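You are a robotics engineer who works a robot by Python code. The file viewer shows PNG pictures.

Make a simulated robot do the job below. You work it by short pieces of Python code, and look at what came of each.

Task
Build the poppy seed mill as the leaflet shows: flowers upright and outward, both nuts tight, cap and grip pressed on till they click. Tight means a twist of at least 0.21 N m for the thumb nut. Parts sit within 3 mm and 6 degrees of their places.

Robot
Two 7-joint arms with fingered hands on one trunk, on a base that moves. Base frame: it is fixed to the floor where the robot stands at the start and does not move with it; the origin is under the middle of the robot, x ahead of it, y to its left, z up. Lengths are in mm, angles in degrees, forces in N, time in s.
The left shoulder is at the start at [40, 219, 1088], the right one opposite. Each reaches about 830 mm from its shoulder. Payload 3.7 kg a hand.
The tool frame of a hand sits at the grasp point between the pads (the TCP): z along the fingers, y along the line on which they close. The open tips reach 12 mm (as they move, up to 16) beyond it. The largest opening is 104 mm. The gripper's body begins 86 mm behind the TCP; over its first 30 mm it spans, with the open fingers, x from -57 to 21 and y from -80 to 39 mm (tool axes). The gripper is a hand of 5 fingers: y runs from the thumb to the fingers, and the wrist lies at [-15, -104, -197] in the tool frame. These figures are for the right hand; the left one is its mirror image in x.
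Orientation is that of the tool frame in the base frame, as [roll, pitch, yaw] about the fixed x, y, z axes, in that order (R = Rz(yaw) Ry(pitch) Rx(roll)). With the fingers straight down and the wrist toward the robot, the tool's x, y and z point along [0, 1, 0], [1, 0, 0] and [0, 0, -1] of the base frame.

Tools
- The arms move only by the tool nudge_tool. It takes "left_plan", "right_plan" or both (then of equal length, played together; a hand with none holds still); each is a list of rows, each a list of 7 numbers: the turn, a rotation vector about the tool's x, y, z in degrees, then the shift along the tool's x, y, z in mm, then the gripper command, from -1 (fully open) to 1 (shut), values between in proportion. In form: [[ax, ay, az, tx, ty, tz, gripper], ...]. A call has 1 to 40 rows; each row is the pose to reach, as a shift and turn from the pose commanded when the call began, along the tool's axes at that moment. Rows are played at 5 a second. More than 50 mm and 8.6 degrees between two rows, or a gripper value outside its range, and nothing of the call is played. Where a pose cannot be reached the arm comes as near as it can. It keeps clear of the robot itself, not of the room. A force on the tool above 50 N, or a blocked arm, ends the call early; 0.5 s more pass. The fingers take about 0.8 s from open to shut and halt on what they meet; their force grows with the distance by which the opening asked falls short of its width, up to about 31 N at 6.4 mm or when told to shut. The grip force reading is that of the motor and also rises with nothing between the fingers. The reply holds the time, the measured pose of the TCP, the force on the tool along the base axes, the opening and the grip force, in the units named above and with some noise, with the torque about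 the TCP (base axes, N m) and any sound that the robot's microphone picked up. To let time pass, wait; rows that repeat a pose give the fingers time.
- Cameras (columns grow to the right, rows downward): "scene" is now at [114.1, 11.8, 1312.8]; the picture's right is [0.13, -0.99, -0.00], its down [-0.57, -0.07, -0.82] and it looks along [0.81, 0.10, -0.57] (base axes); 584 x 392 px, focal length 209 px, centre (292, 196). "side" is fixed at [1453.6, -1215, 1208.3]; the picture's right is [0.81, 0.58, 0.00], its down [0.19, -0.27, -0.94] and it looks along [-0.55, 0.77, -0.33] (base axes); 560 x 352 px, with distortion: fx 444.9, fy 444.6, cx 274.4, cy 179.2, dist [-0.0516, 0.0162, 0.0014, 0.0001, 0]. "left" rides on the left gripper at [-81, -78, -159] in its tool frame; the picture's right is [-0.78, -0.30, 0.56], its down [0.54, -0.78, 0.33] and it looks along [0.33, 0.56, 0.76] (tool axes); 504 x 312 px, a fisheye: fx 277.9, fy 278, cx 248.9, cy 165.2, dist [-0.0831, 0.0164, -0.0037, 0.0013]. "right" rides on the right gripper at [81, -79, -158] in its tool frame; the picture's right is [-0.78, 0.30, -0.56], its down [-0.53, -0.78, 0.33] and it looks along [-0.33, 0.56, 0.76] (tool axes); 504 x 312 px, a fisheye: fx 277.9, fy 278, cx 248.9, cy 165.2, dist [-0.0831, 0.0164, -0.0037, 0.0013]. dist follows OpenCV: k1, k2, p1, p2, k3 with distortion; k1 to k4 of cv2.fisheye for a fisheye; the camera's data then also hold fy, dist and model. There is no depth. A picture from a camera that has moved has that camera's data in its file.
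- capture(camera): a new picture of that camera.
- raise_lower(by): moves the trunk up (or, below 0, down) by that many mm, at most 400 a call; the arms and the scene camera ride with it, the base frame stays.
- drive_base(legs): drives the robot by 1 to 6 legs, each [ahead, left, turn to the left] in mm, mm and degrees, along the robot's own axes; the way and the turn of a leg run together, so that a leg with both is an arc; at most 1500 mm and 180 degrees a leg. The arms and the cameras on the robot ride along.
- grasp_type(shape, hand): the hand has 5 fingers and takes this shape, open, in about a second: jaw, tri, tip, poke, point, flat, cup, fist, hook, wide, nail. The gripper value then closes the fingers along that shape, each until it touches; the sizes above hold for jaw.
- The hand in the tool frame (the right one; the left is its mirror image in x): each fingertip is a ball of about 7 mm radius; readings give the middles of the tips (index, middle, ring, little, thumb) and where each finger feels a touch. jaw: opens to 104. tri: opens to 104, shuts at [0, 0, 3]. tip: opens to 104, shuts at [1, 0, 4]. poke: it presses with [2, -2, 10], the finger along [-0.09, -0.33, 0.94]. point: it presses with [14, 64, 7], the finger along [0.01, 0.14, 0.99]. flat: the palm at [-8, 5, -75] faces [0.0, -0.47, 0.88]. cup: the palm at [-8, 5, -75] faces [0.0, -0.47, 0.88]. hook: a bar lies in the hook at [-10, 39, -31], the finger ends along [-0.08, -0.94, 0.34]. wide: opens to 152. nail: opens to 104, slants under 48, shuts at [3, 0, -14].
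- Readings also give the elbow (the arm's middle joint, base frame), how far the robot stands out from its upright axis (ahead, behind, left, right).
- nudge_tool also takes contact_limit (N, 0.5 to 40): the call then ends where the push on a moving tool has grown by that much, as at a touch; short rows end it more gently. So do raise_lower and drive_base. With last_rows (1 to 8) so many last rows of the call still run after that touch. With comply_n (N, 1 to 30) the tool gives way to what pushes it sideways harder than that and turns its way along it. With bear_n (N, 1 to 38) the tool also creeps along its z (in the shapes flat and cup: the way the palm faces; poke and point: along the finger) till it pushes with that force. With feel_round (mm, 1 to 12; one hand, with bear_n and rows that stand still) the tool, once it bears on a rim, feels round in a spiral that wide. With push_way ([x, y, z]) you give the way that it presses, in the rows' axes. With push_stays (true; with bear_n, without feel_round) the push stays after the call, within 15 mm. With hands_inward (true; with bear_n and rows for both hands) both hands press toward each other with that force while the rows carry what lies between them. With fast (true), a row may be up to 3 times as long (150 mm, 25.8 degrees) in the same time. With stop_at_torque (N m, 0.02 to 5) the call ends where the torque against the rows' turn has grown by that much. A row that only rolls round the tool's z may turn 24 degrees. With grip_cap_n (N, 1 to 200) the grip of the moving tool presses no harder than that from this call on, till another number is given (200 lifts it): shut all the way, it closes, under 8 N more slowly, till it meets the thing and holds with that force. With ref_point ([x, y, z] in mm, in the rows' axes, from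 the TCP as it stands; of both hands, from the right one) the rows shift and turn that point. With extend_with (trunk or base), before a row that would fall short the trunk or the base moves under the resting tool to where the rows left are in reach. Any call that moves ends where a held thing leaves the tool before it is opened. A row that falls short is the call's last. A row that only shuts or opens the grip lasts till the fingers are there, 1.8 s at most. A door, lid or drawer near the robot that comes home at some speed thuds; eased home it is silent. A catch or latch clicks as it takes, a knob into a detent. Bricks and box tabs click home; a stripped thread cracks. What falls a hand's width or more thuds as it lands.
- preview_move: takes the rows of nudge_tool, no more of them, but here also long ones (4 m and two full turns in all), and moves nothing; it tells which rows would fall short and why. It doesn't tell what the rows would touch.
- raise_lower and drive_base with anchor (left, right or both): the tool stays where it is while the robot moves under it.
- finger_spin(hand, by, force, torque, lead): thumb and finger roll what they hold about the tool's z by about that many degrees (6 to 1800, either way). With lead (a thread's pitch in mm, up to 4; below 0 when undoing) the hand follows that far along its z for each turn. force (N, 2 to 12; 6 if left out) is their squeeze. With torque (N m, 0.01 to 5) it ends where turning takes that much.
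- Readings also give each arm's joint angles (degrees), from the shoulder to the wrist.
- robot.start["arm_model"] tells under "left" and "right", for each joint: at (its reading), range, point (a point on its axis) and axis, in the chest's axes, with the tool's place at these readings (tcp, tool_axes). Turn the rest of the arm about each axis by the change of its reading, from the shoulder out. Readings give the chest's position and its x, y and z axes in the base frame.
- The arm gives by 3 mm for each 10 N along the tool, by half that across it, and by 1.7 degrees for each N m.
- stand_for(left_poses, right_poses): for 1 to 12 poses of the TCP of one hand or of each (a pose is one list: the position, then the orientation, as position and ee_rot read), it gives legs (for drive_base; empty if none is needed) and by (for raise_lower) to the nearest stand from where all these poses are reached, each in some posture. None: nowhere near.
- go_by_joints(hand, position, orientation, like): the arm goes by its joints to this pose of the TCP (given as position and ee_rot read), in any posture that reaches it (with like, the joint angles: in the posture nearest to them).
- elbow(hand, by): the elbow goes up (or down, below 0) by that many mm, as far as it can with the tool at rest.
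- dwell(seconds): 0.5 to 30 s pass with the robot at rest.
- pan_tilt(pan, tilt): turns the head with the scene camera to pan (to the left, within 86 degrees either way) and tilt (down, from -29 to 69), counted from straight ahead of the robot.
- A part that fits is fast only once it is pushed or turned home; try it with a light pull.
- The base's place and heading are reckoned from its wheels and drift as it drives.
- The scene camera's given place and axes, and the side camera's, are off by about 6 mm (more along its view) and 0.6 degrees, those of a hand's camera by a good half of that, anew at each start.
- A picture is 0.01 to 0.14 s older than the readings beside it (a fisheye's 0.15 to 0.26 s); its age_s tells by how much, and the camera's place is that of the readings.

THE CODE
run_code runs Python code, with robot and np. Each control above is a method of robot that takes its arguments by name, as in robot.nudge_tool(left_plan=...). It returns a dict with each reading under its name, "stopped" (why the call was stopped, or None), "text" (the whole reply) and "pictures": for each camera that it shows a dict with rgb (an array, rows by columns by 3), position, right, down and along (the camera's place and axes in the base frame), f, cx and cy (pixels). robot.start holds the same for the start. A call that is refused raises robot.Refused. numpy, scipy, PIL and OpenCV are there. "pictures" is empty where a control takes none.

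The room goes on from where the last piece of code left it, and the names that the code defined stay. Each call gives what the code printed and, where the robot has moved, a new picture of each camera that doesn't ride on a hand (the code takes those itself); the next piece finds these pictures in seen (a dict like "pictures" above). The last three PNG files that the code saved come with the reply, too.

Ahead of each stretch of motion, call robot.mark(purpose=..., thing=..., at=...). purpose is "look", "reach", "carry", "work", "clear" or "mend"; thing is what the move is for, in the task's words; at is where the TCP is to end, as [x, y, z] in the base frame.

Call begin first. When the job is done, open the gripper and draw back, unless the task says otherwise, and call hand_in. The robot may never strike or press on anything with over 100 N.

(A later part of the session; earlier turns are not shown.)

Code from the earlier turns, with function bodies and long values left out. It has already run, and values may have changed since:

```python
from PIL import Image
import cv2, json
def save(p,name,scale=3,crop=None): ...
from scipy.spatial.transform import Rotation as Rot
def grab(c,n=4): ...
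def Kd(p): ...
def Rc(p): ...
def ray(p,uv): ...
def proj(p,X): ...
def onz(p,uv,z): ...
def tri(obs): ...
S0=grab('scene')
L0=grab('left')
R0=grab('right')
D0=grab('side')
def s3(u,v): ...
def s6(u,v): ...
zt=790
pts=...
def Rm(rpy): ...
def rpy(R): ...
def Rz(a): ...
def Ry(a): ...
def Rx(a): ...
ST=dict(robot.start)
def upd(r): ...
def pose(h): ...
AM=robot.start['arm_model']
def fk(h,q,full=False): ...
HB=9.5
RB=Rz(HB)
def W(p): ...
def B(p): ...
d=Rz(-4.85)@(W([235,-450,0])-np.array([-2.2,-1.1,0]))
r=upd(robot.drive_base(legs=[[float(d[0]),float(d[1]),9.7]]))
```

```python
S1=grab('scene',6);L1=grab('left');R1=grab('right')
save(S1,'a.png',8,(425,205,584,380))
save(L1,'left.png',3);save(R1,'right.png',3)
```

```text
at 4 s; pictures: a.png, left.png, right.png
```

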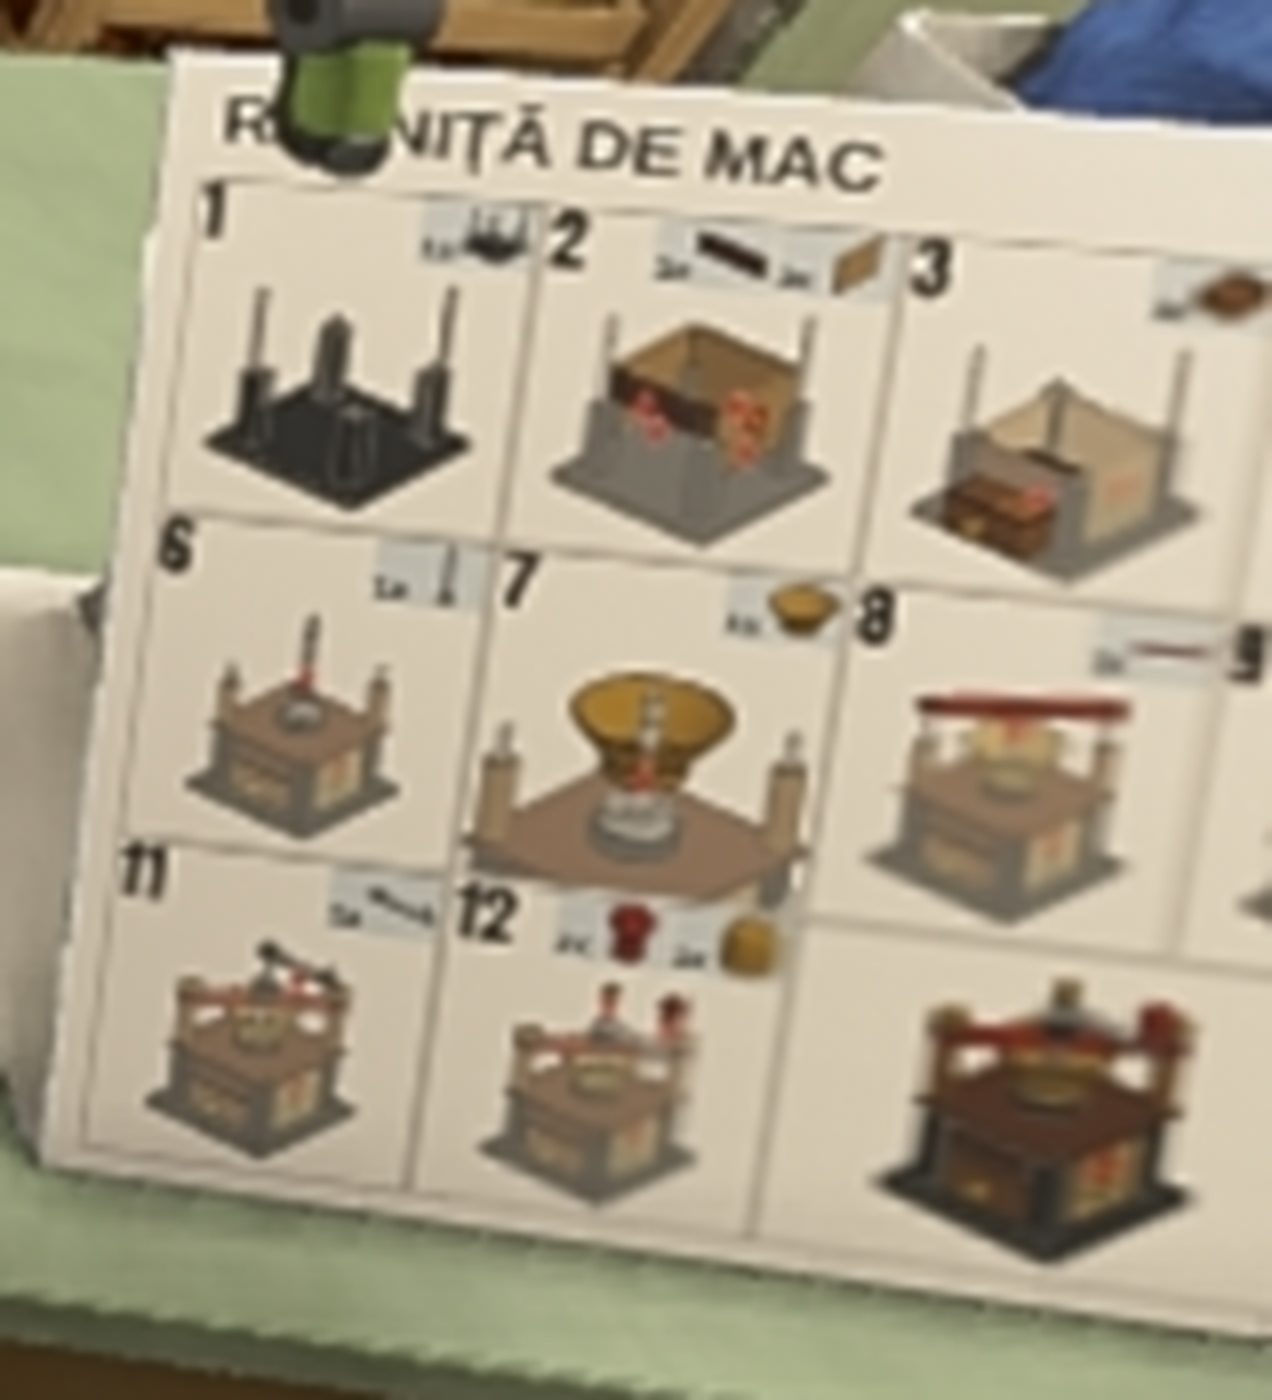

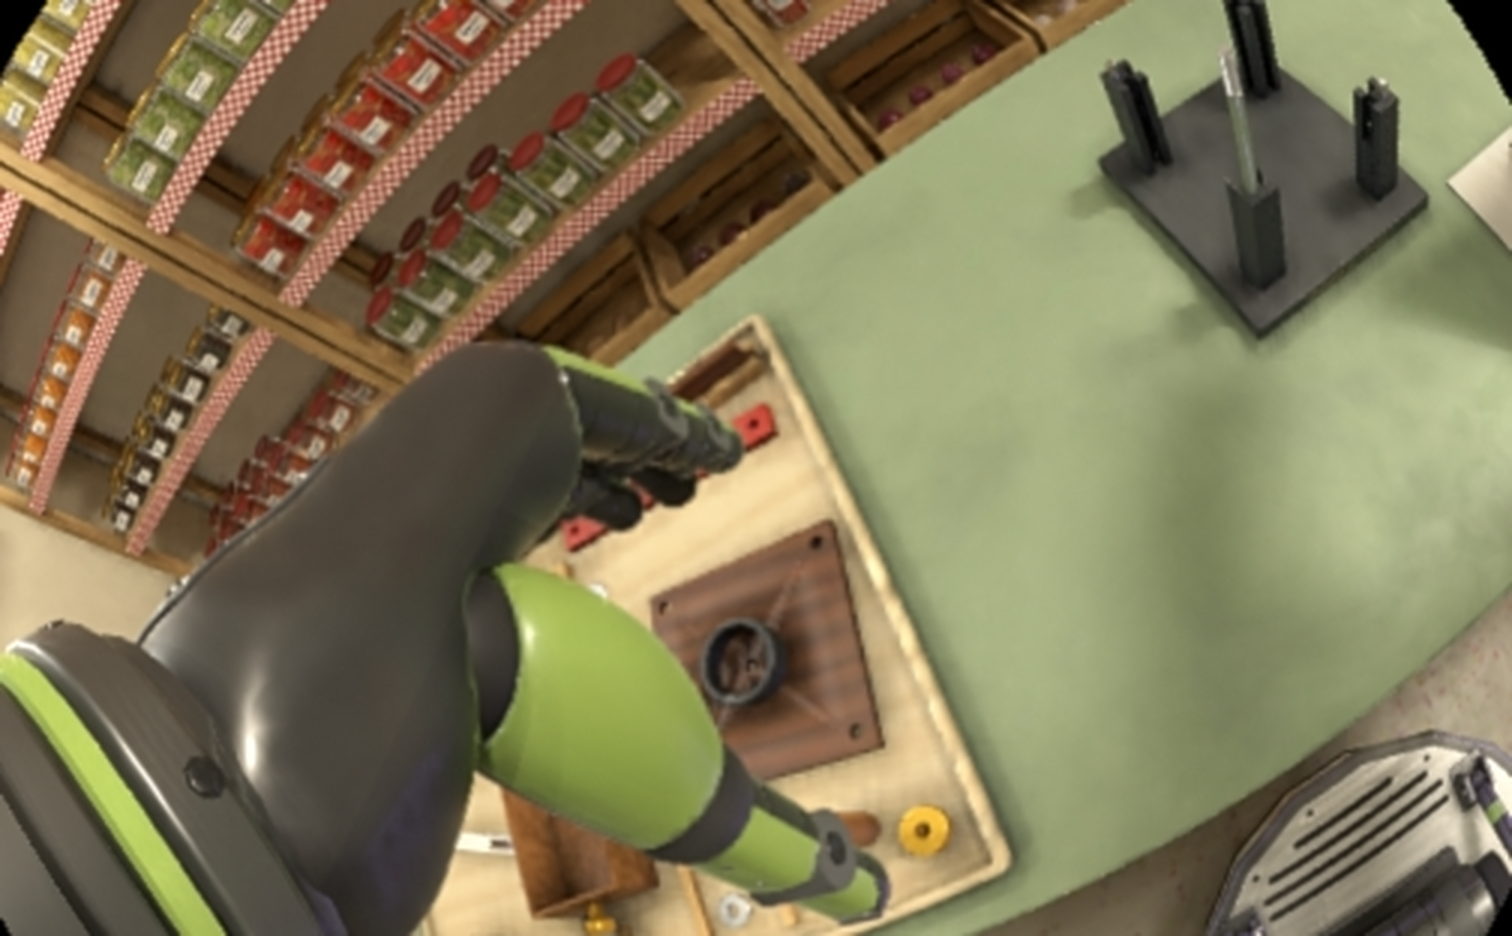

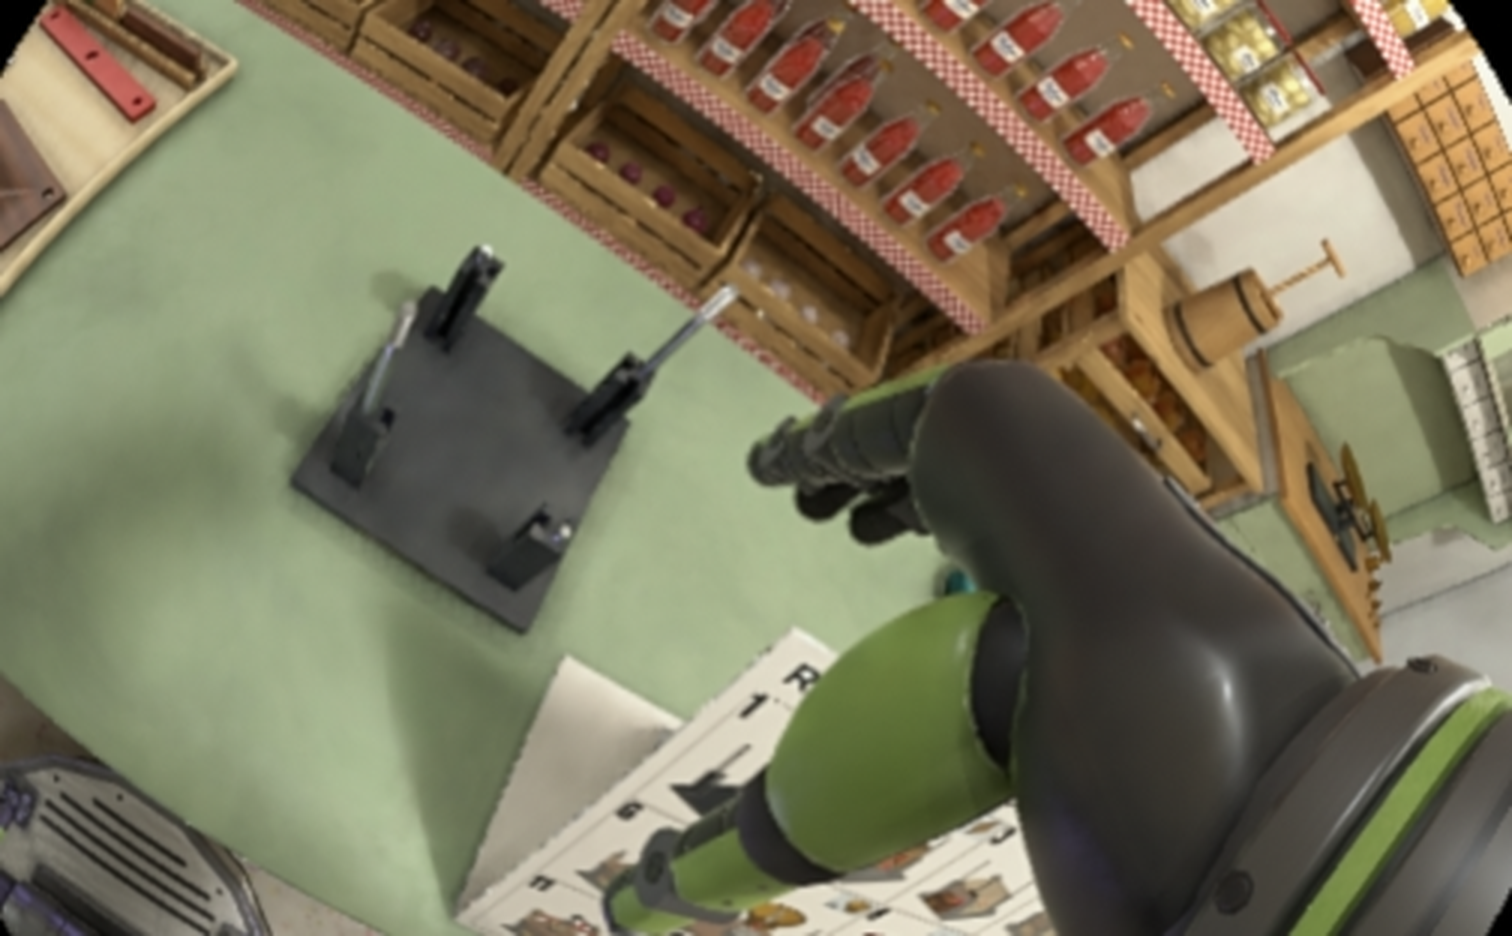

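```python
from scipy.spatial.transform import Slerp
from scipy.interpolate import PchipInterpolator
DOWN=np.array([[0,1,0],[1,0,0],[0,0,-1.]])
def ori(yaw=0,pitch=0,roll=0):
    # bench frame; yaw to the left about vertical, pitch = fingers lean toward +y(tool), roll about forward axis
    return Rz(yaw)@Rx(roll)@Ry(-pitch)@DOWN
def cur(h):
    p,R=pose(h); return B(p),RB.T@R
def toB(p):
    q=dict(p)
    for k in('position','right','down','along'): q[k]=B(p[k])
    return q
def grabB(c,n=3): return toB(grab(c,n))
for n in ['S0','L0','R0','D0','S1','L1','R1']: globals()[n+'b']=toB(globals()[n])
GRIP={'left':-1.,'right':-1.}
CMD={h:cur(h) for h in('left','right')}
def row(p0,R0,p,R,g):
    return [*map(float,Rot.from_matrix(R0.T@R).as_rotvec(degrees=True)),*map(float,R0.T@(np.array(p,float)-p0)),float(g)]
def path(h,wps,step=40,astep=7.5,start=None,smooth=True,n=None):
    """wps: list of (p,R,g); None keeps the last. returns list of (p,R,g)"""
    p0,R0=start if start is not None else CMD[h]
    P=[np.array(p0,float)];Rs=[R0];G=[GRIP[h]]
    for w in wps:
        w=list(w)+[None]*(3-len(w))
        P.append(np.array(w[0],float) if w[0] is not None else P[-1]);Rs.append(w[1] if w[1] is not None else Rs[-1]);G.append(w[2] if w[2] is not None else G[-1])
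    s=[0]
    for i in range(1,len(P)):
        a=np.degrees(Rot.from_matrix(Rs[i-1].T@Rs[i]).magnitude())
        s.append(s[-1]+max(np.linalg.norm(P[i]-P[i-1])/step,a/astep,0.3))
    s=np.array(s);P=np.array(P)
    f=PchipInterpolator(s,P) if smooth and len(P)>2 else (lambda t:np.array([np.interp(t,s,P[:,k]) for k in range(3)]).T)
    sl=Slerp(s,Rot.from_matrix(Rs))
    N=n or int(np.ceil(s[-1]))
    while True:
        t=np.linspace(0,s[-1],N+1);t[-1]=s[-1]
        Q=f(t)
        if n or np.linalg.norm(np.diff(Q,axis=0),axis=1).max()<=min(49,step*1.3): break
        N+=1
    return [(Q[i],sl(t[i]).as_matrix(),float(np.interp(t[i],s,G))) for i in range(1,N+1)]
def rows(h,pts):
    p0,R0=CMD[h]; return [row(p0,R0,*x) for x in pts]
def preview(h,wps,**kw):
    pts=path(h,wps,**kw)
    r=robot.preview_move(**{h+'_plan':rows(h,pts)[:40]}); print(len(pts),'rows:',r['text']); return r
def show(h):
    p,R=cur(h);pc,Rc_=CMD[h]
    print(h,'t',ST['t'],'pos',p.round(1),'err',(p-pc).round(1),'rot err',Rot.from_matrix(R@Rc_.T).as_rotvec(degrees=True).round(1),'F',B(ST[h+'_wrist_force']).round(1),'T',B(ST[h+'_wrist_torque']).round(2),'w',ST[h+'_grip_width'],'gf',ST[h+'_gripper_force'],'q',ST[h+'_joint angles'])
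KNOWN=None
def extra(r):
    ls=[l for l in r['text'].split('\n') if not any(l.startswith(k) for k in ['t:','left_position','left_ee_rot','left_wrist','left_grip','left_shape','left_fingertips','left_joint','left_elbow','right_position','right_ee_rot','right_wrist','right_grip','right_shape','right_fingertips','right_joint','right_elbow','trunk travel','robot x','stands out','chest','head pan'])]
    if ls: print('  |',' | '.join(ls))
def play(h,pts,quiet=False,**kw):
    for i in range(0,len(pts),40):
        ch=pts[i:i+40]
        r=upd(robot.nudge_tool(**{h+'_plan':rows(h,ch)},**kw))
        GRIP[h]=ch[-1][2]
        special=any(k in kw for k in('bear_n','comply_n','feel_round','extend_with','ref_point'))
        if r['stopped'] or special or np.linalg.norm(cur(h)[0]-ch[-1][0])>8: CMD[h]=cur(h)
        else: CMD[h]=(ch[-1][0],ch[-1][1])
        if r['stopped']: break
    if not quiet: show(h)
    extra(r)
    return r
def move(h,wps,step=40,astep=7.5,smooth=True,n=None,hold=0,**kw):
    pts=path(h,wps,step,astep,smooth=smooth,n=n); pts+= [pts[-1]]*hold
    return play(h,pts,**kw)
def mark(pur,thing,p): robot.mark(purpose=pur,thing=thing,at=[float(x) for x in W(p).round(1)])
print(B([826.8,-597.4,1039.7]),B([682.4,-627.3,780]))
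print(tri([(S0b,s3(1523,459)),(D0b,s3(598,345)),(S1b,(425+172/8-.5,205+48/8-.5)),(R1b,s3(797,629))]))
print(tri([(S0b,s3(1508,733)),(S1b,(425+42/8-.5,205+1165/8-.5)),(R1b,s3(458,915))]))
print(CMD)
Rl=ori(-8,28)
preview('right',[([560,-740,1070],ori(-3,12)),([540,-980,935],Rl)])
```

```text
[ 716.86149561 -725.66837888 1039.7       ] [ 569.50693133 -731.32544408  780.        ]
(array([ 715.3, -724.1, 1041.4]), [array([0.4, 0.8]), array([-1.1, -1.4]), array([-0.8,  1.9]), array([ 2.4, -5.3])])
(array([ 559.1, -717.7,  791.9]), [array([0.8, 0. ]), array([-1.7, -0.1]), array([0.9, 0. ])])
{'left': (array([ 621.54021368, -279.82130509, 1074.4       ]), array([[ 0.00872652,  0.99995578, -0.00350575],
       [ 0.9999604 , -0.00873257, -0.00171479],
       [-0.00174533, -0.00349065, -0.99999238]])), 'right': (array([ 651.34091292, -662.18370952, 1119.1       ]), array([[ 0.00872652,  0.99996037, -0.00176049],
       [ 0.9999604 , -0.00872957, -0.00173003],
       [-0.00174533, -0.00174533, -0.99999695]]))}
11 rows: right hand would fall short: row 4, 5, 6, 7, 8, 9, 10, 11 (row 4: joint 4 at its end (1 is at the shoulder); short by 24.0 mm and 2.0 degrees; another posture of the arm reaches the last pose; with extend_with the robot looks for a place from which the rows are in reach)
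right fingertips at the last pose, as now bent (base frame): [[745.0, -870.0, 960.0], [747.0, -887.0, 960.0], [746.0, -904.0, 963.0], [735.0, -920.0, 979.0], [642.0, -879.0, 906.0]]
at 4 s; pictures: scene, side
```

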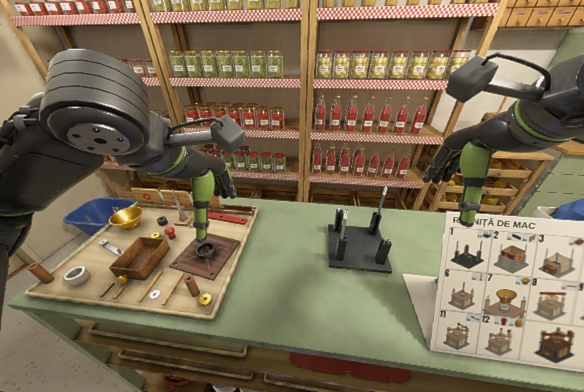

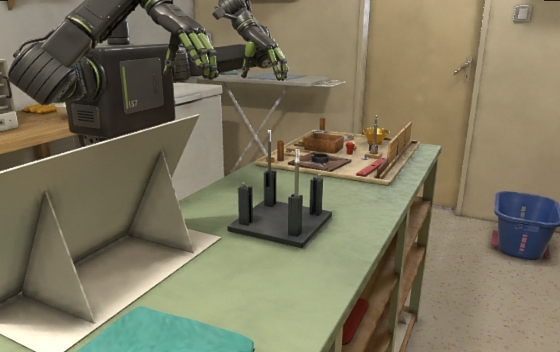

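```python
for Rl,pe in [(ori(-8,28),[540,-1000,935]),(ori(-25,28),[545,-1030,935]),(ori(-35,30),[550,-1050,935])]:
    preview('right',[([640,-860,1115],ori(-10,10)),([565,-990,1040],Rl),(pe,Rl)])
    cam=np.array(pe)+Rl@np.array([81,-79,-158]);print('cam',cam)
    pp=dict(R1b);pp['position']=cam
    for k,v in dict(right=[-0.78,0.30,-0.56],down=[-0.53,-0.78,0.33],along=[-0.33,0.56,0.76]).items(): pp[k]=Rl@np.array(v)
    print(proj(pp,[[715,-728,1040],[715,-1150,1040],[570,-728,780],[570,-1150,780],[655,-1060,930]]).round())
```

```text
12 rows: right hand would fall short: row 10, 11, 12 (row 10: joint 7 at its end (1 is at the shoulder); short by 11.0 mm and 0.0 degrees; another posture of the arm reaches the last pose; with extend_with the robot looks for a place from which the rows are in reach)
right fingertips at the last pose, as now bent (base frame): [[749.0, -890.0, 960.0], [750.0, -907.0, 960.0], [749.0, -924.0, 963.0], [739.0, -939.0, 979.0], [645.0, -899.0, 906.0]]
cam [ 408.74436513 -899.75719014 1037.41746621]
[[103. -70.]
 [365. 113.]
 [-34. 160.]
 [258. 299.]
 [275. 160.]]
13 rows: every row is in reach
right fingertips at the last pose, as now bent (base frame): [[758.0, -935.0, 960.0], [755.0, -951.0, 960.0], [749.0, -967.0, 963.0], [734.0, -979.0, 979.0], [657.0, -912.0, 906.0]]
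cam [ 448.78777333 -895.76189046 1037.41746621]
[[ 22. -94.]
 [321.  69.]
 [-85. 207.]
 [232. 275.]
 [230. 133.]]
13 rows: every row is in reach
right fingertips at the last pose, as now bent (base frame): [[764.0, -962.0, 962.0], [757.0, -978.0, 962.0], [748.0, -992.0, 965.0], [732.0, -1001.0, 981.0], [669.0, -924.0, 904.0]]
cam [ 475.70356793 -899.09433651 1032.3320138 ]
[[ -39. -107.]
 [ 291.   49.]
 [-117.  257.]
 [ 213.  271.]
 [ 199.  125.]]
at 4 s; pictures: scene, side
```

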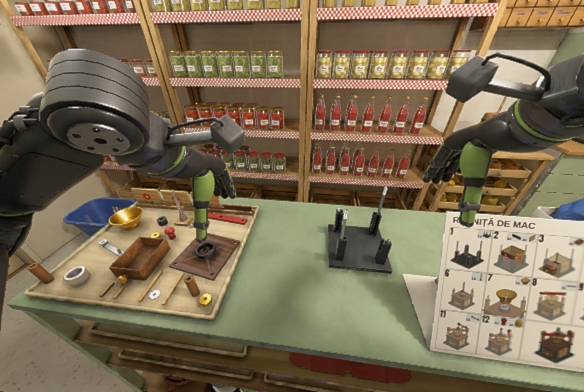

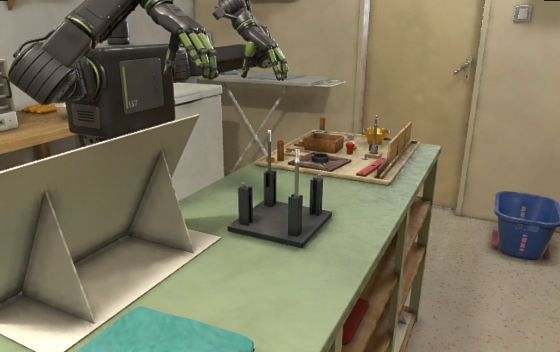

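```python
def simcam(h,p,R):
    pp=dict(R1b if h=='right' else L1b)
    if h=='right': c=[81,-79,-158];ax=dict(right=[-0.78,0.30,-0.56],down=[-0.53,-0.78,0.33],along=[-0.33,0.56,0.76])
    else: c=[-81,-78,-159];ax=dict(right=[-0.78,-0.30,0.56],down=[0.54,-0.78,0.33],along=[0.33,0.56,0.76])
    pp['position']=np.array(p)+R@np.array(c)
    for k,v in ax.items(): pp[k]=R@np.array(v)
    return pp
Rl=ori(-26,28);pe=[555,-1105,925]
print(proj(simcam('right',pe,Rl),[[715,-728,1040],[715,-1150,1040],[570,-728,780],[570,-1150,780],[655,-1060,930]]).round())
wp=[([640,-860,1115],ori(-10,10)),([570,-1020,1040],Rl),(pe,Rl)]
r=preview('right',wp)
if 'every row' in r['text']:
    mark('look','leaflet',pe)
    move('right',wp)
    R2=grabB('right',6);save(R2,'right.png',3)
def rect(p,name,v0=-720,v1=-1190,s0=-10,s1=305,k=4):
    vv,ss=np.meshgrid(np.arange(v0,v1,-1/k),np.arange(s1,s0,-1/k))
    X=np.c_[565+ss.ravel()*0.499,vv.ravel(),780+ss.ravel()*0.867]
    uv=proj(p,X).reshape(*vv.shape,2).astype(np.float32)
    im=cv2.remap(p['rgb'],uv[...,0],uv[...,1],cv2.INTER_LANCZOS4)
    Image.fromarray(im).save(name)
rect(R2,'a.png')
```

```text
[[ -30. -114.]
 [ 293.   33.]
 [-133.  193.]
 [ 190.  278.]
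 [ 173.  103.]]
14 rows: every row is in reach
right fingertips at the last pose, as now bent (base frame): [[780.0, -1008.0, 950.0], [777.0, -1024.0, 950.0], [770.0, -1040.0, 953.0], [756.0, -1052.0, 969.0], [679.0, -984.0, 896.0]]
right t 7.6 pos [  552.8 -1103.2   926.6] err [-2.2  1.8  1.6] rot err [-0.  -0.1 -0.2] F [ 0.9  0.9 -0.5] T [0.   0.01 0.  ] w 103.6 gf 0.1 q [90.0, 125.9, -96.4, 113.3, -124.7, 22.7, -144.3]
  | right joints allow a turn about the tool's z of: [350.0, 0.0]
at 8 s; pictures: scene, side, right.png, a.png
```

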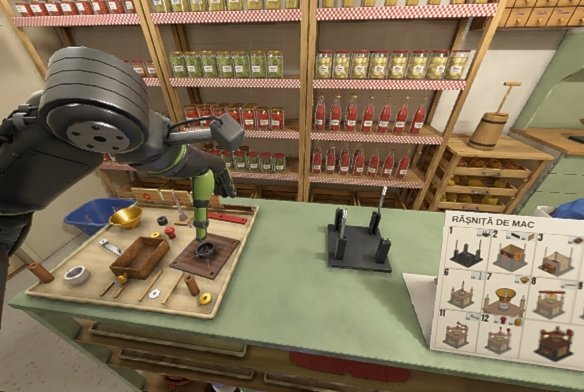

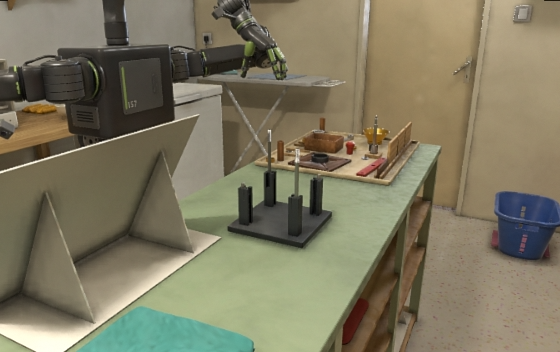

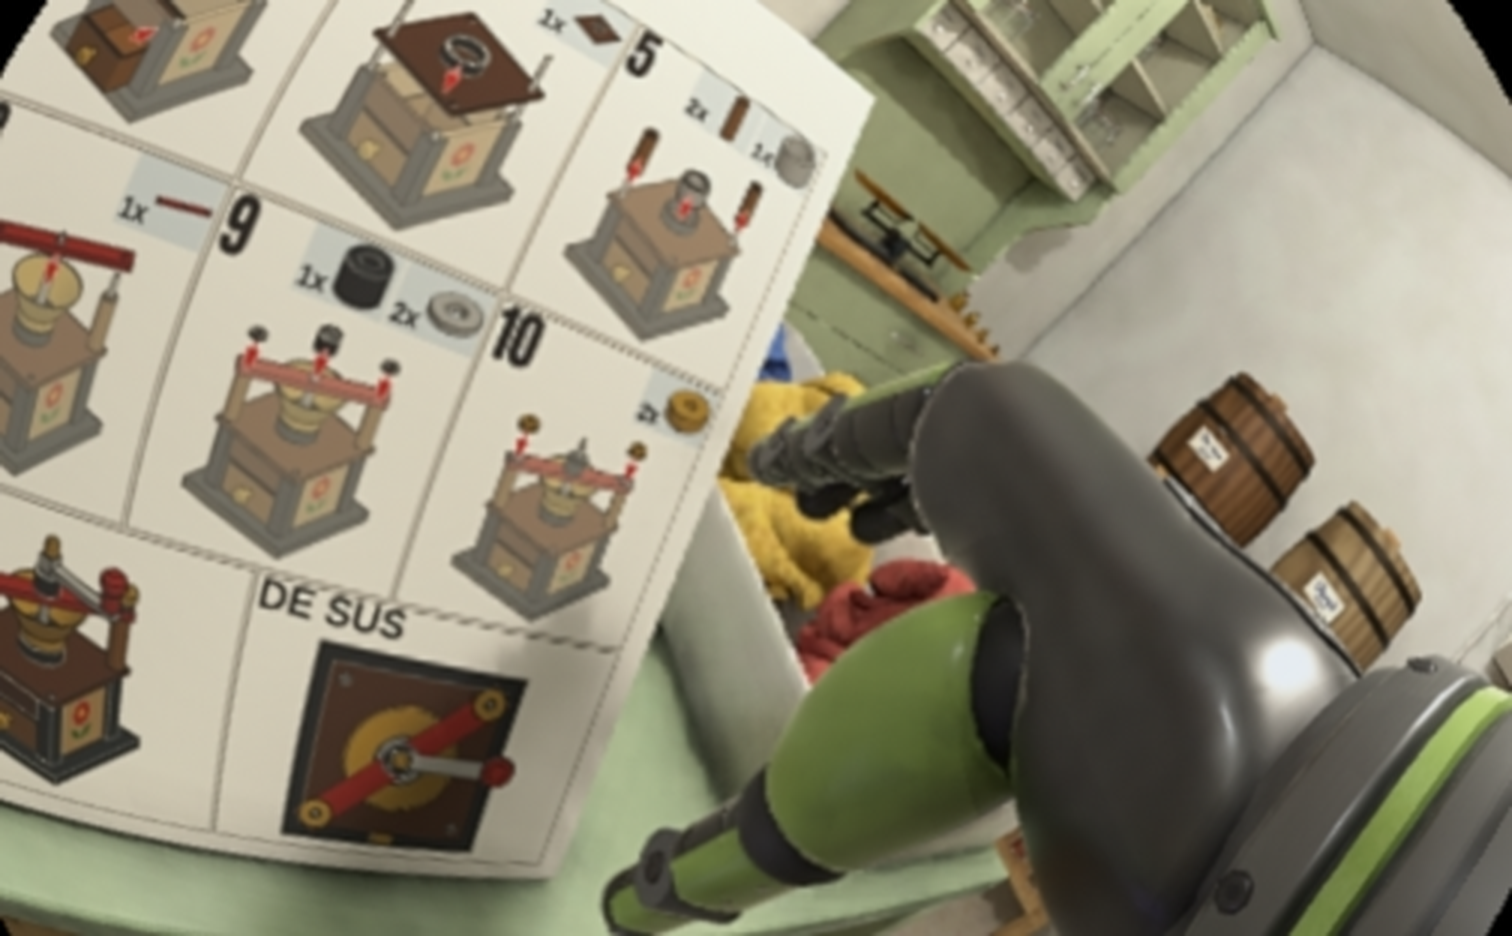

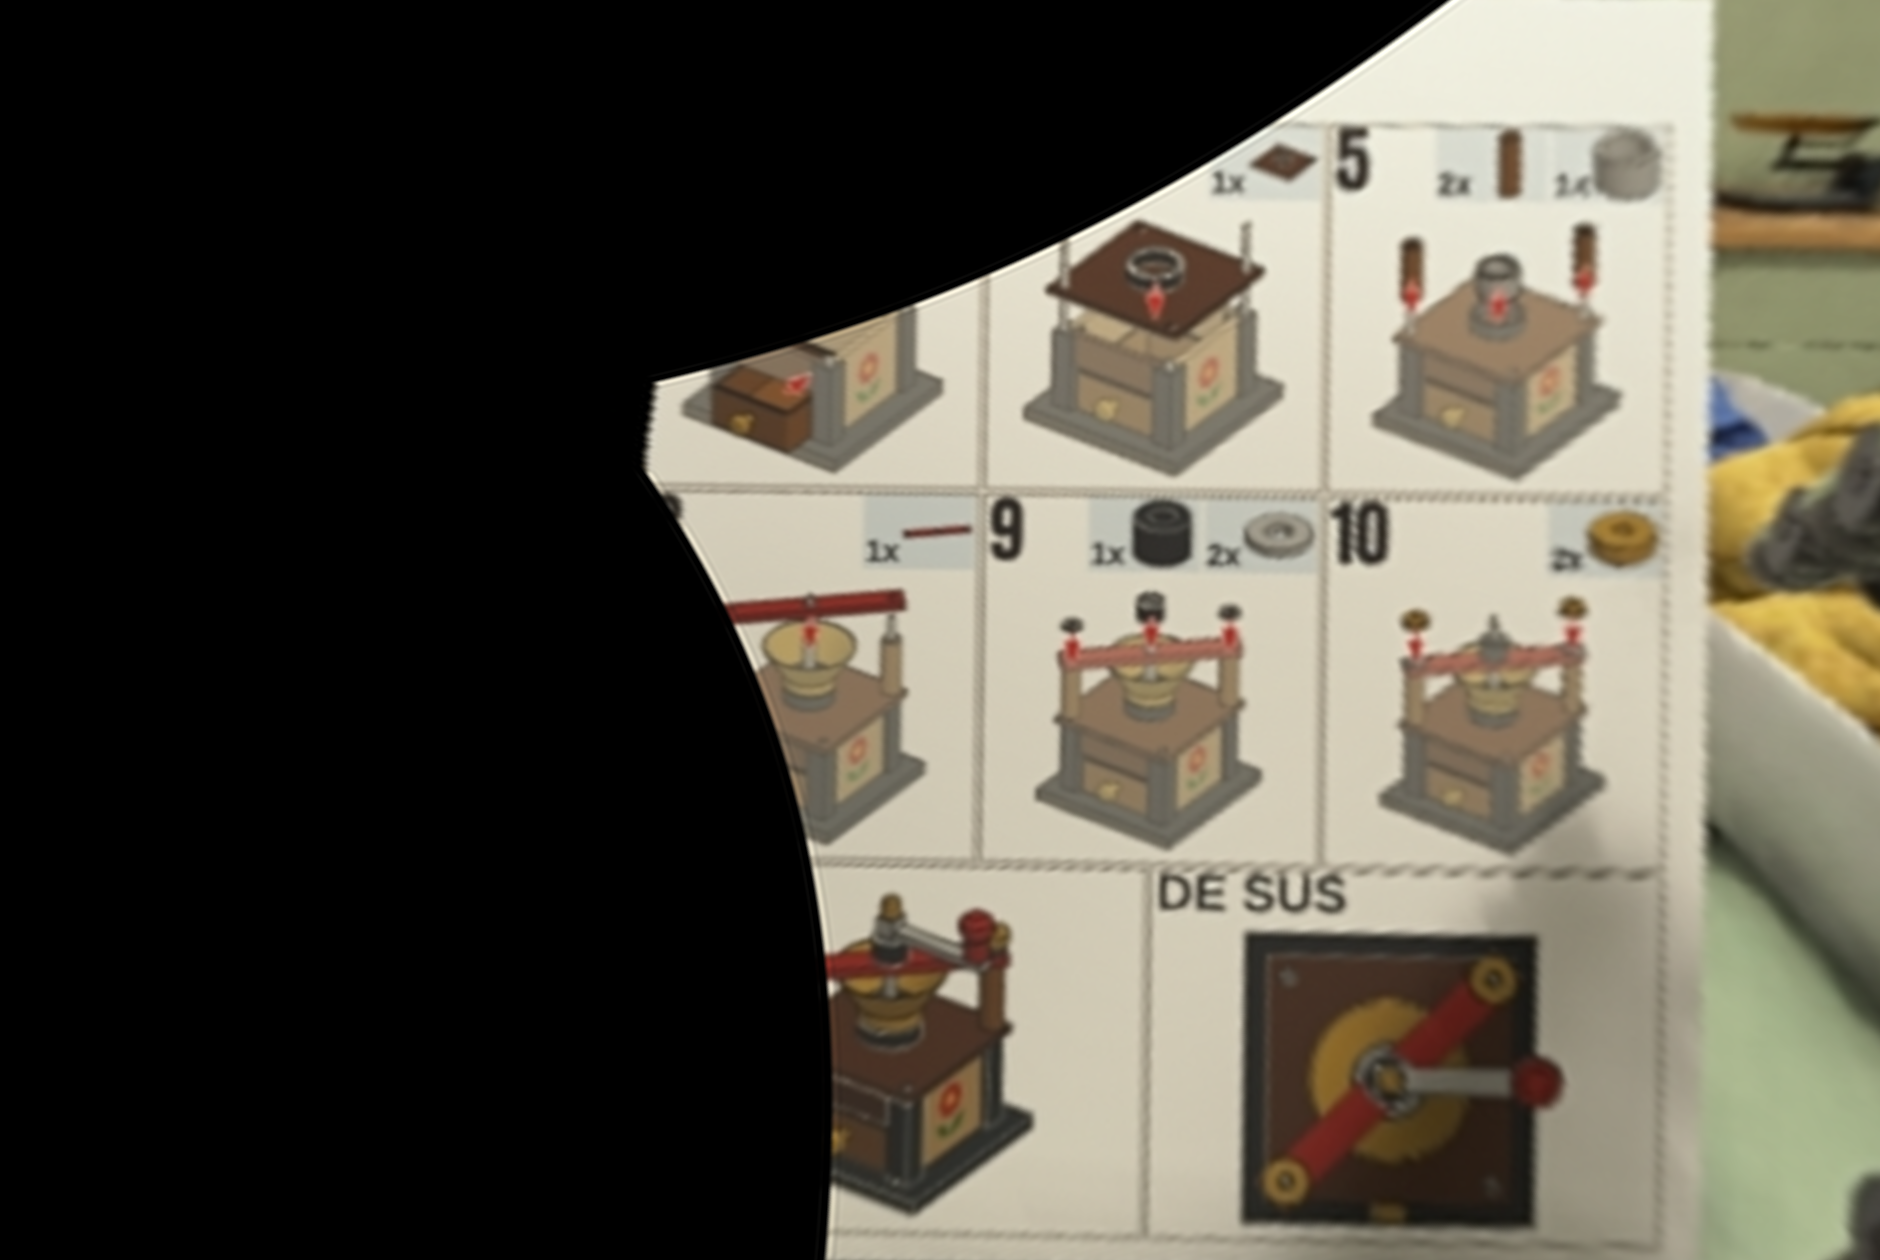

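```python
for Rl,pe in [(ori(0,28),[545,-920,915]),(ori(10,25),[545,-900,915]),(ori(-10,20),[550,-930,920]),(ori(0,15),[540,-920,920]),(ori(15,15),[540,-880,920])]:
    print(pe,proj(simcam('right',pe,Rl),[[700,-728,1015],[700,-900,1015],[570,-728,790],[570,-900,790],[640,-860,910]]).round().tolist())
    preview('right',[(pe,Rl)])
print(B(ST['right_elbow']))
```

```text
[545, -920, 915] [[168.0, -35.0], [292.0, 49.0], [24.0, 166.0], [154.0, 255.0], [194.0, 117.0]]
5 rows: every row is in reach
right fingertips at the last pose, as now bent (base frame): [[739.0, -803.0, 941.0], [743.0, -820.0, 940.0], [744.0, -837.0, 944.0], [736.0, -853.0, 959.0], [637.0, -826.0, 886.0]]
[545, -900, 915] [[211.0, -20.0], [329.0, 73.0], [57.0, 159.0], [176.0, 261.0], [229.0, 132.0]]
6 rows: every row is in reach
right fingertips at the last pose, as now bent (base frame): [[733.0, -774.0, 938.0], [740.0, -790.0, 937.0], [744.0, -806.0, 941.0], [740.0, -824.0, 957.0], [635.0, -815.0, 889.0]]
[550, -930, 920] [[133.0, -63.0], [278.0, 21.0], [6.0, 176.0], [144.0, 245.0], [172.0, 104.0]]
5 rows: every row is in reach
right fingertips at the last pose, as now bent (base frame): [[750.0, -821.0, 938.0], [751.0, -838.0, 937.0], [750.0, -855.0, 941.0], [741.0, -870.0, 958.0], [640.0, -826.0, 899.0]]
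[540, -920, 920] [[180.0, -58.0], [313.0, 33.0], [40.0, 146.0], [163.0, 230.0], [206.0, 101.0]]
5 rows: every row is in reach
right fingertips at the last pose, as now bent (base frame): [[738.0, -803.0, 933.0], [742.0, -820.0, 932.0], [744.0, -837.0, 936.0], [739.0, -853.0, 954.0], [627.0, -828.0, 904.0]]
[540, -880, 920] [[252.0, -20.0], [366.0, 87.0], [91.0, 149.0], [198.0, 254.0], [261.0, 139.0]]
6 rows: every row is in reach
right fingertips at the last pose, as now bent (base frame): [[726.0, -750.0, 933.0], [734.0, -765.0, 932.0], [740.0, -781.0, 936.0], [740.0, -797.0, 954.0], [625.0, -802.0, 904.0]]
[ 103.22656393 -949.35715961 1085.4       ]
at 8 s; pictures: scene, side
```

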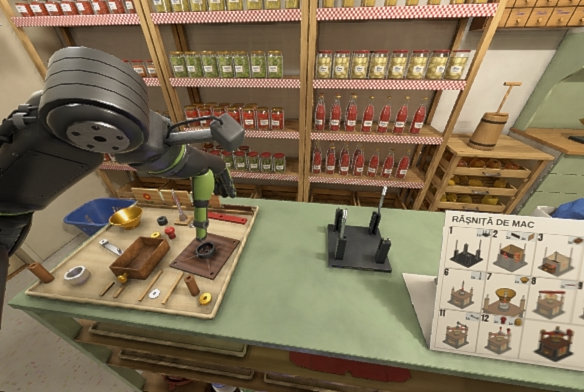

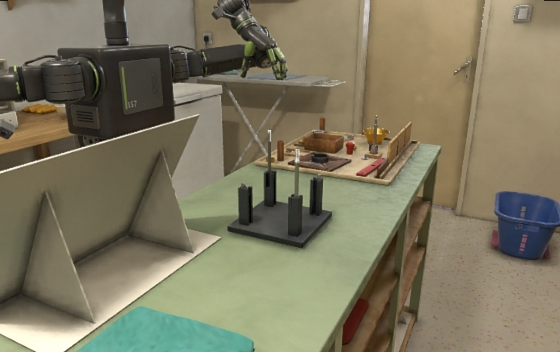

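```python
pe=[556,-915,925];mark('look','leaflet',pe)
move('right',[(pe,ori(-2,29))])
R3=grabB('right',8);save(R3,'right.png',3)
rect(R3,'a.png',-715,-1000,k=5)
print(B(ST['right_elbow']))
```

```text
right t 9.2 pos [ 556.6 -914.1  927.5] err [0.6 0.9 2.5] rot err [ 0.2  0.3 -0.1] F [-0.4  0.2  0.5] T [0.04 0.03 0.02] w 103.6 gf 0.0 q [86.1, 130.7, -97.7, 137.2, -122.8, 17.0, -150.8]
  | right joints allow a turn about the tool's z of: [20.0, 0.0]
[  81.6844236  -933.28120893 1097.9       ]
at 9 s; pictures: scene, side, right.png, a.png
```

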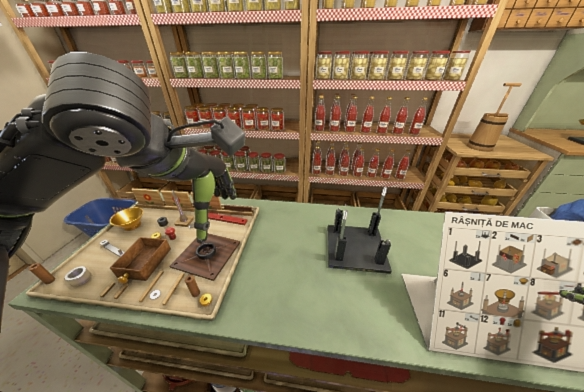

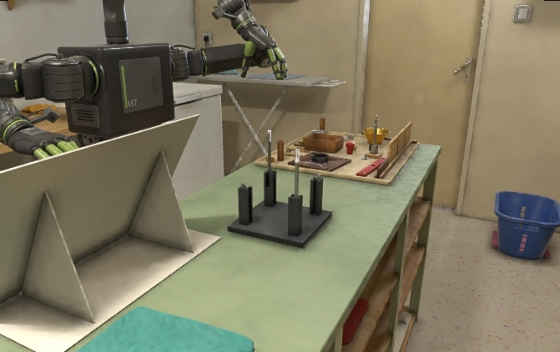

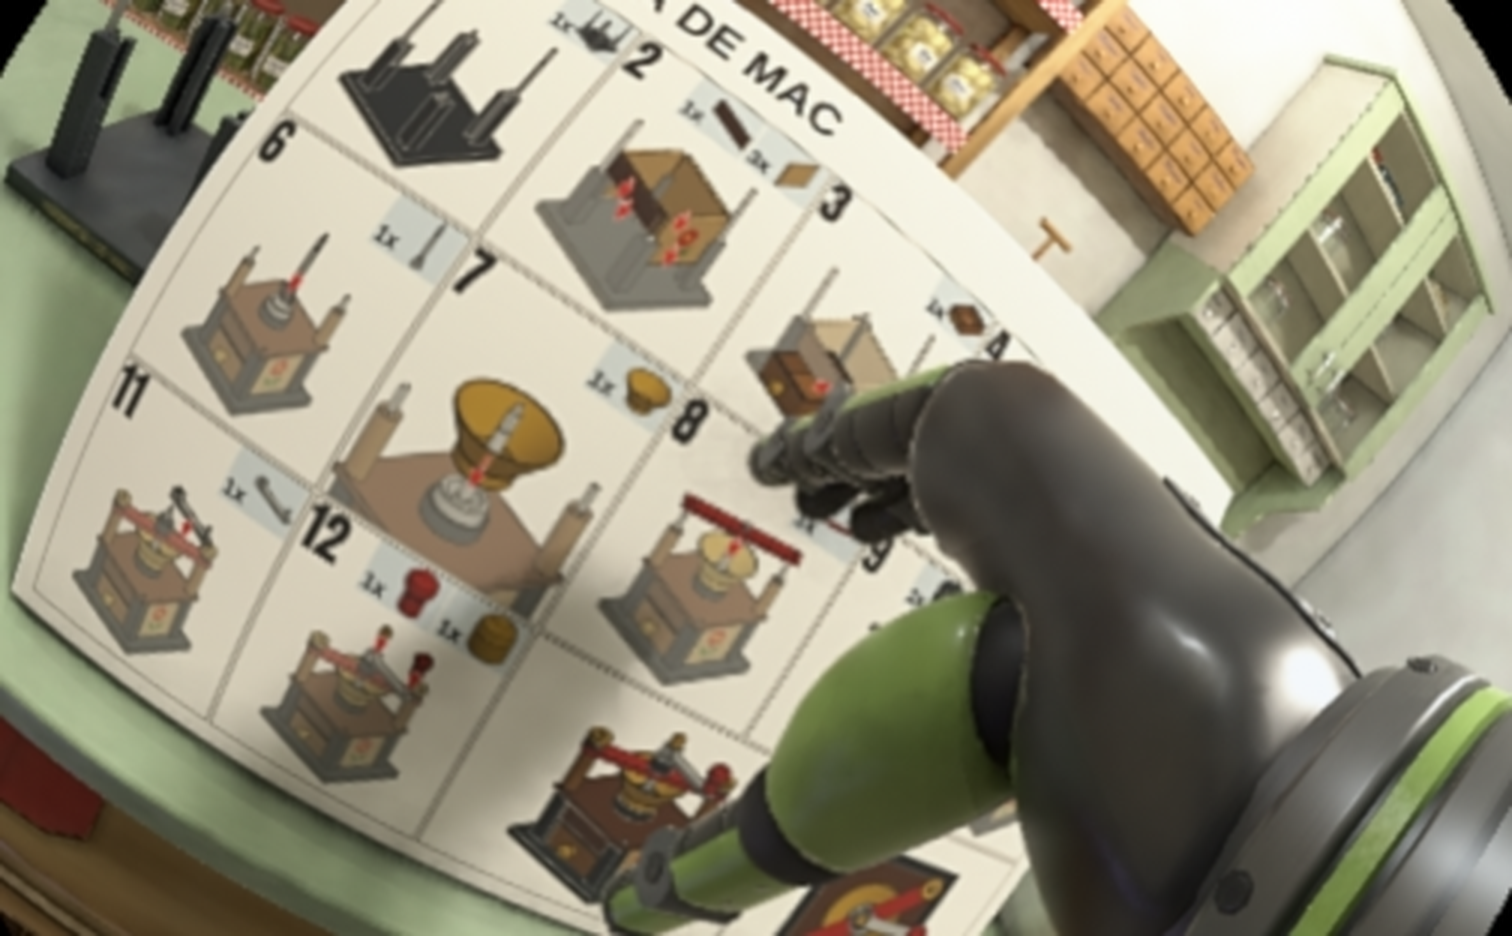

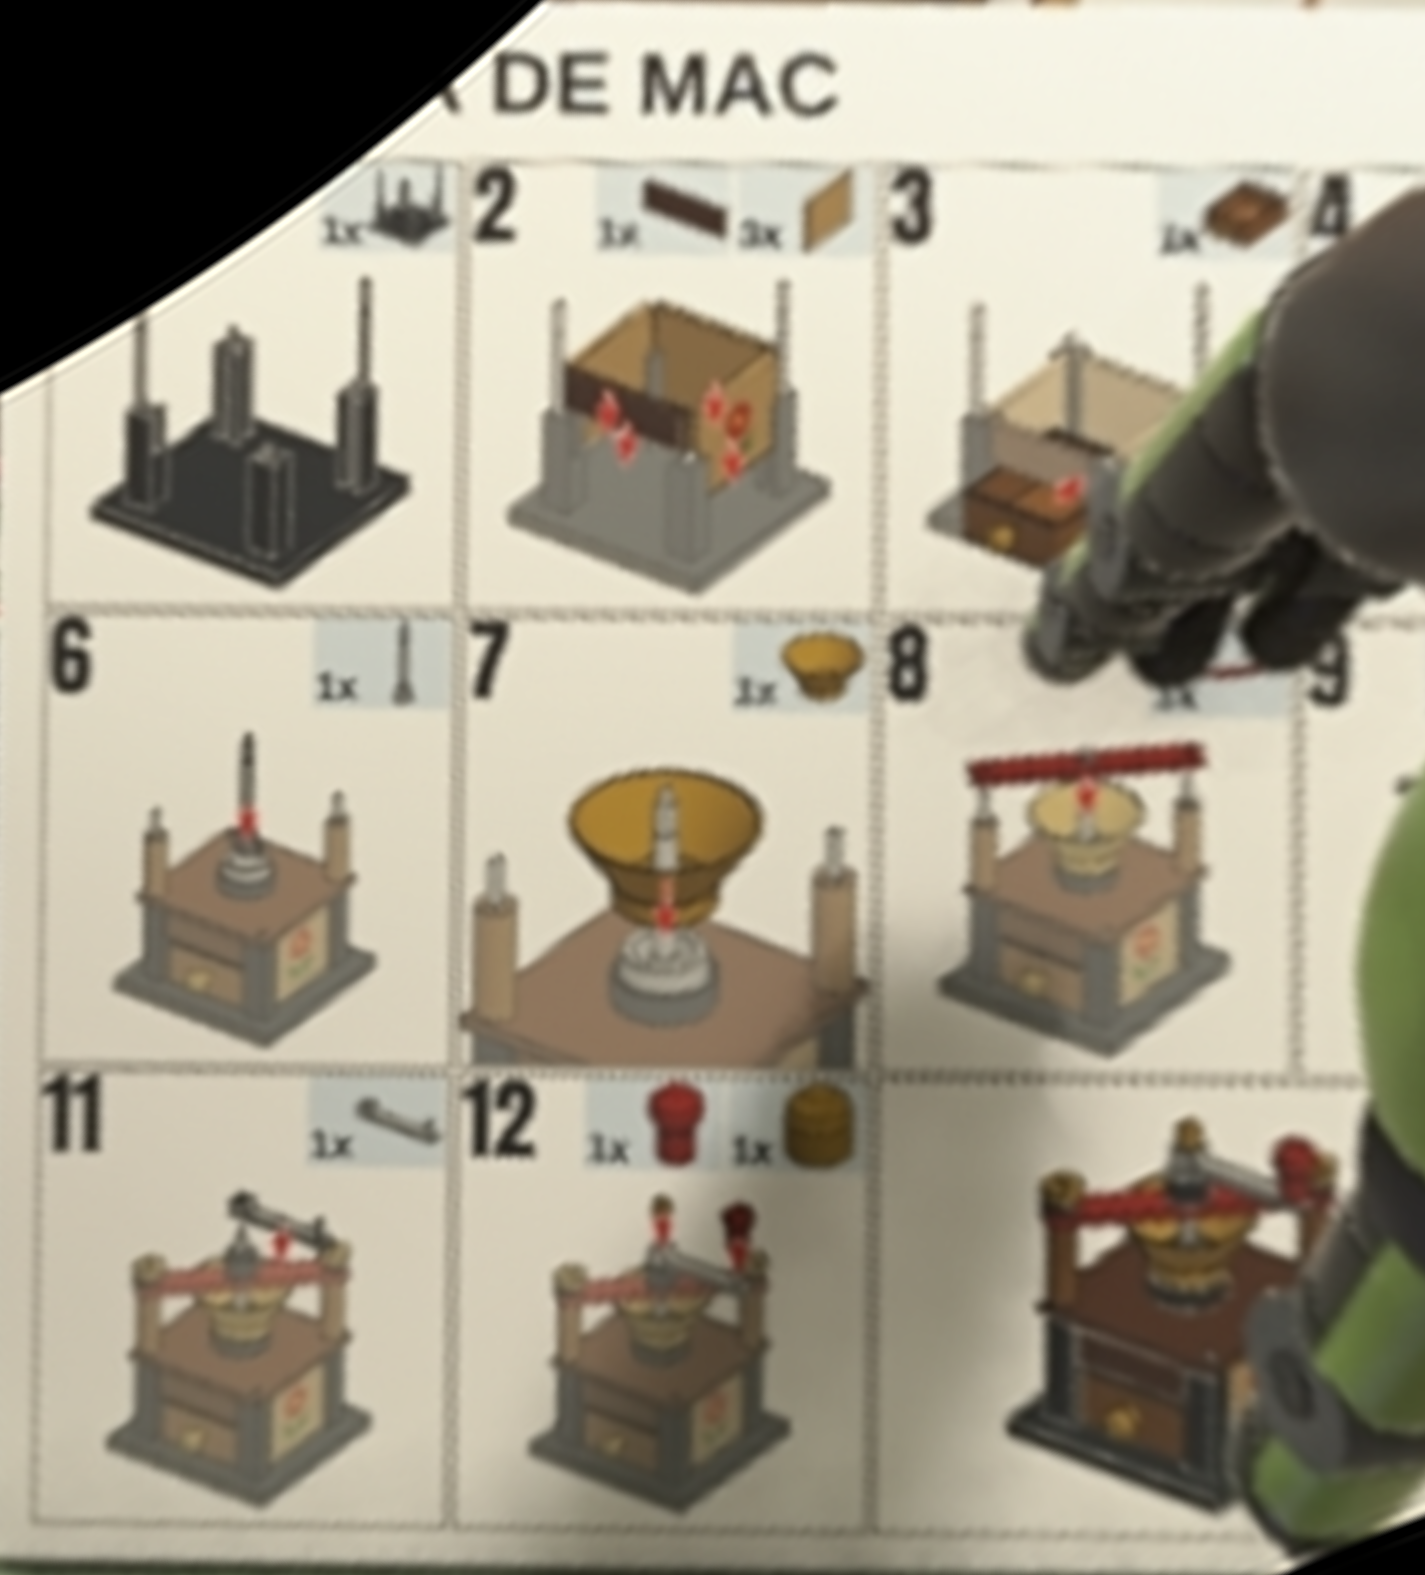

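```python
from PIL import ImageDraw
def crop(p,box,k,gamma=1.0,pts=None,lines=None,ticks=True):
    x0,y0,x1,y1=box
    a=np.asarray(p['rgb']).astype(np.float32)/255
    M=np.array([[1/k,0,x0],[0,1/k,y0]])
    im=cv2.warpAffine(a,M,(int((x1-x0)*k),int((y1-y0)*k)),flags=cv2.INTER_CUBIC|cv2.WARP_INVERSE_MAP)
    im=Image.fromarray((np.clip(im,0,1)**gamma*255).astype(np.uint8));d=ImageDraw.Draw(im)
    if lines is not None:
        for i,L in enumerate(lines):
            col=(0,255,255)
            if isinstance(L,tuple): L,col=L
            uv=(proj(p,np.array(L))-[x0,y0])*k
            d.line([tuple(x) for x in uv],fill=col,width=1)
    if pts is not None:
        for X in pts:
            u,v=(proj(p,X)-[x0,y0])*k
            d.line([(u-5,v),(u+5,v)],fill=(255,0,255));d.line([(u,v-5),(u,v+5)],fill=(255,0,255))
    return im
def cc(box,k): return lambda u,v:(box[0]+u/k,box[1]+v/k)
crop(L1b,(355,0,495,120),10,0.6).save('a.png')
crop(R1b,(90,75,255,220),9,0.6).save('b.png')
D1b=grabB('side',8)
crop(D1b,(220,120,340,255),10,0.6).save('c.png')
```

```text
at 9 s; pictures: a.png, b.png, c.png
```

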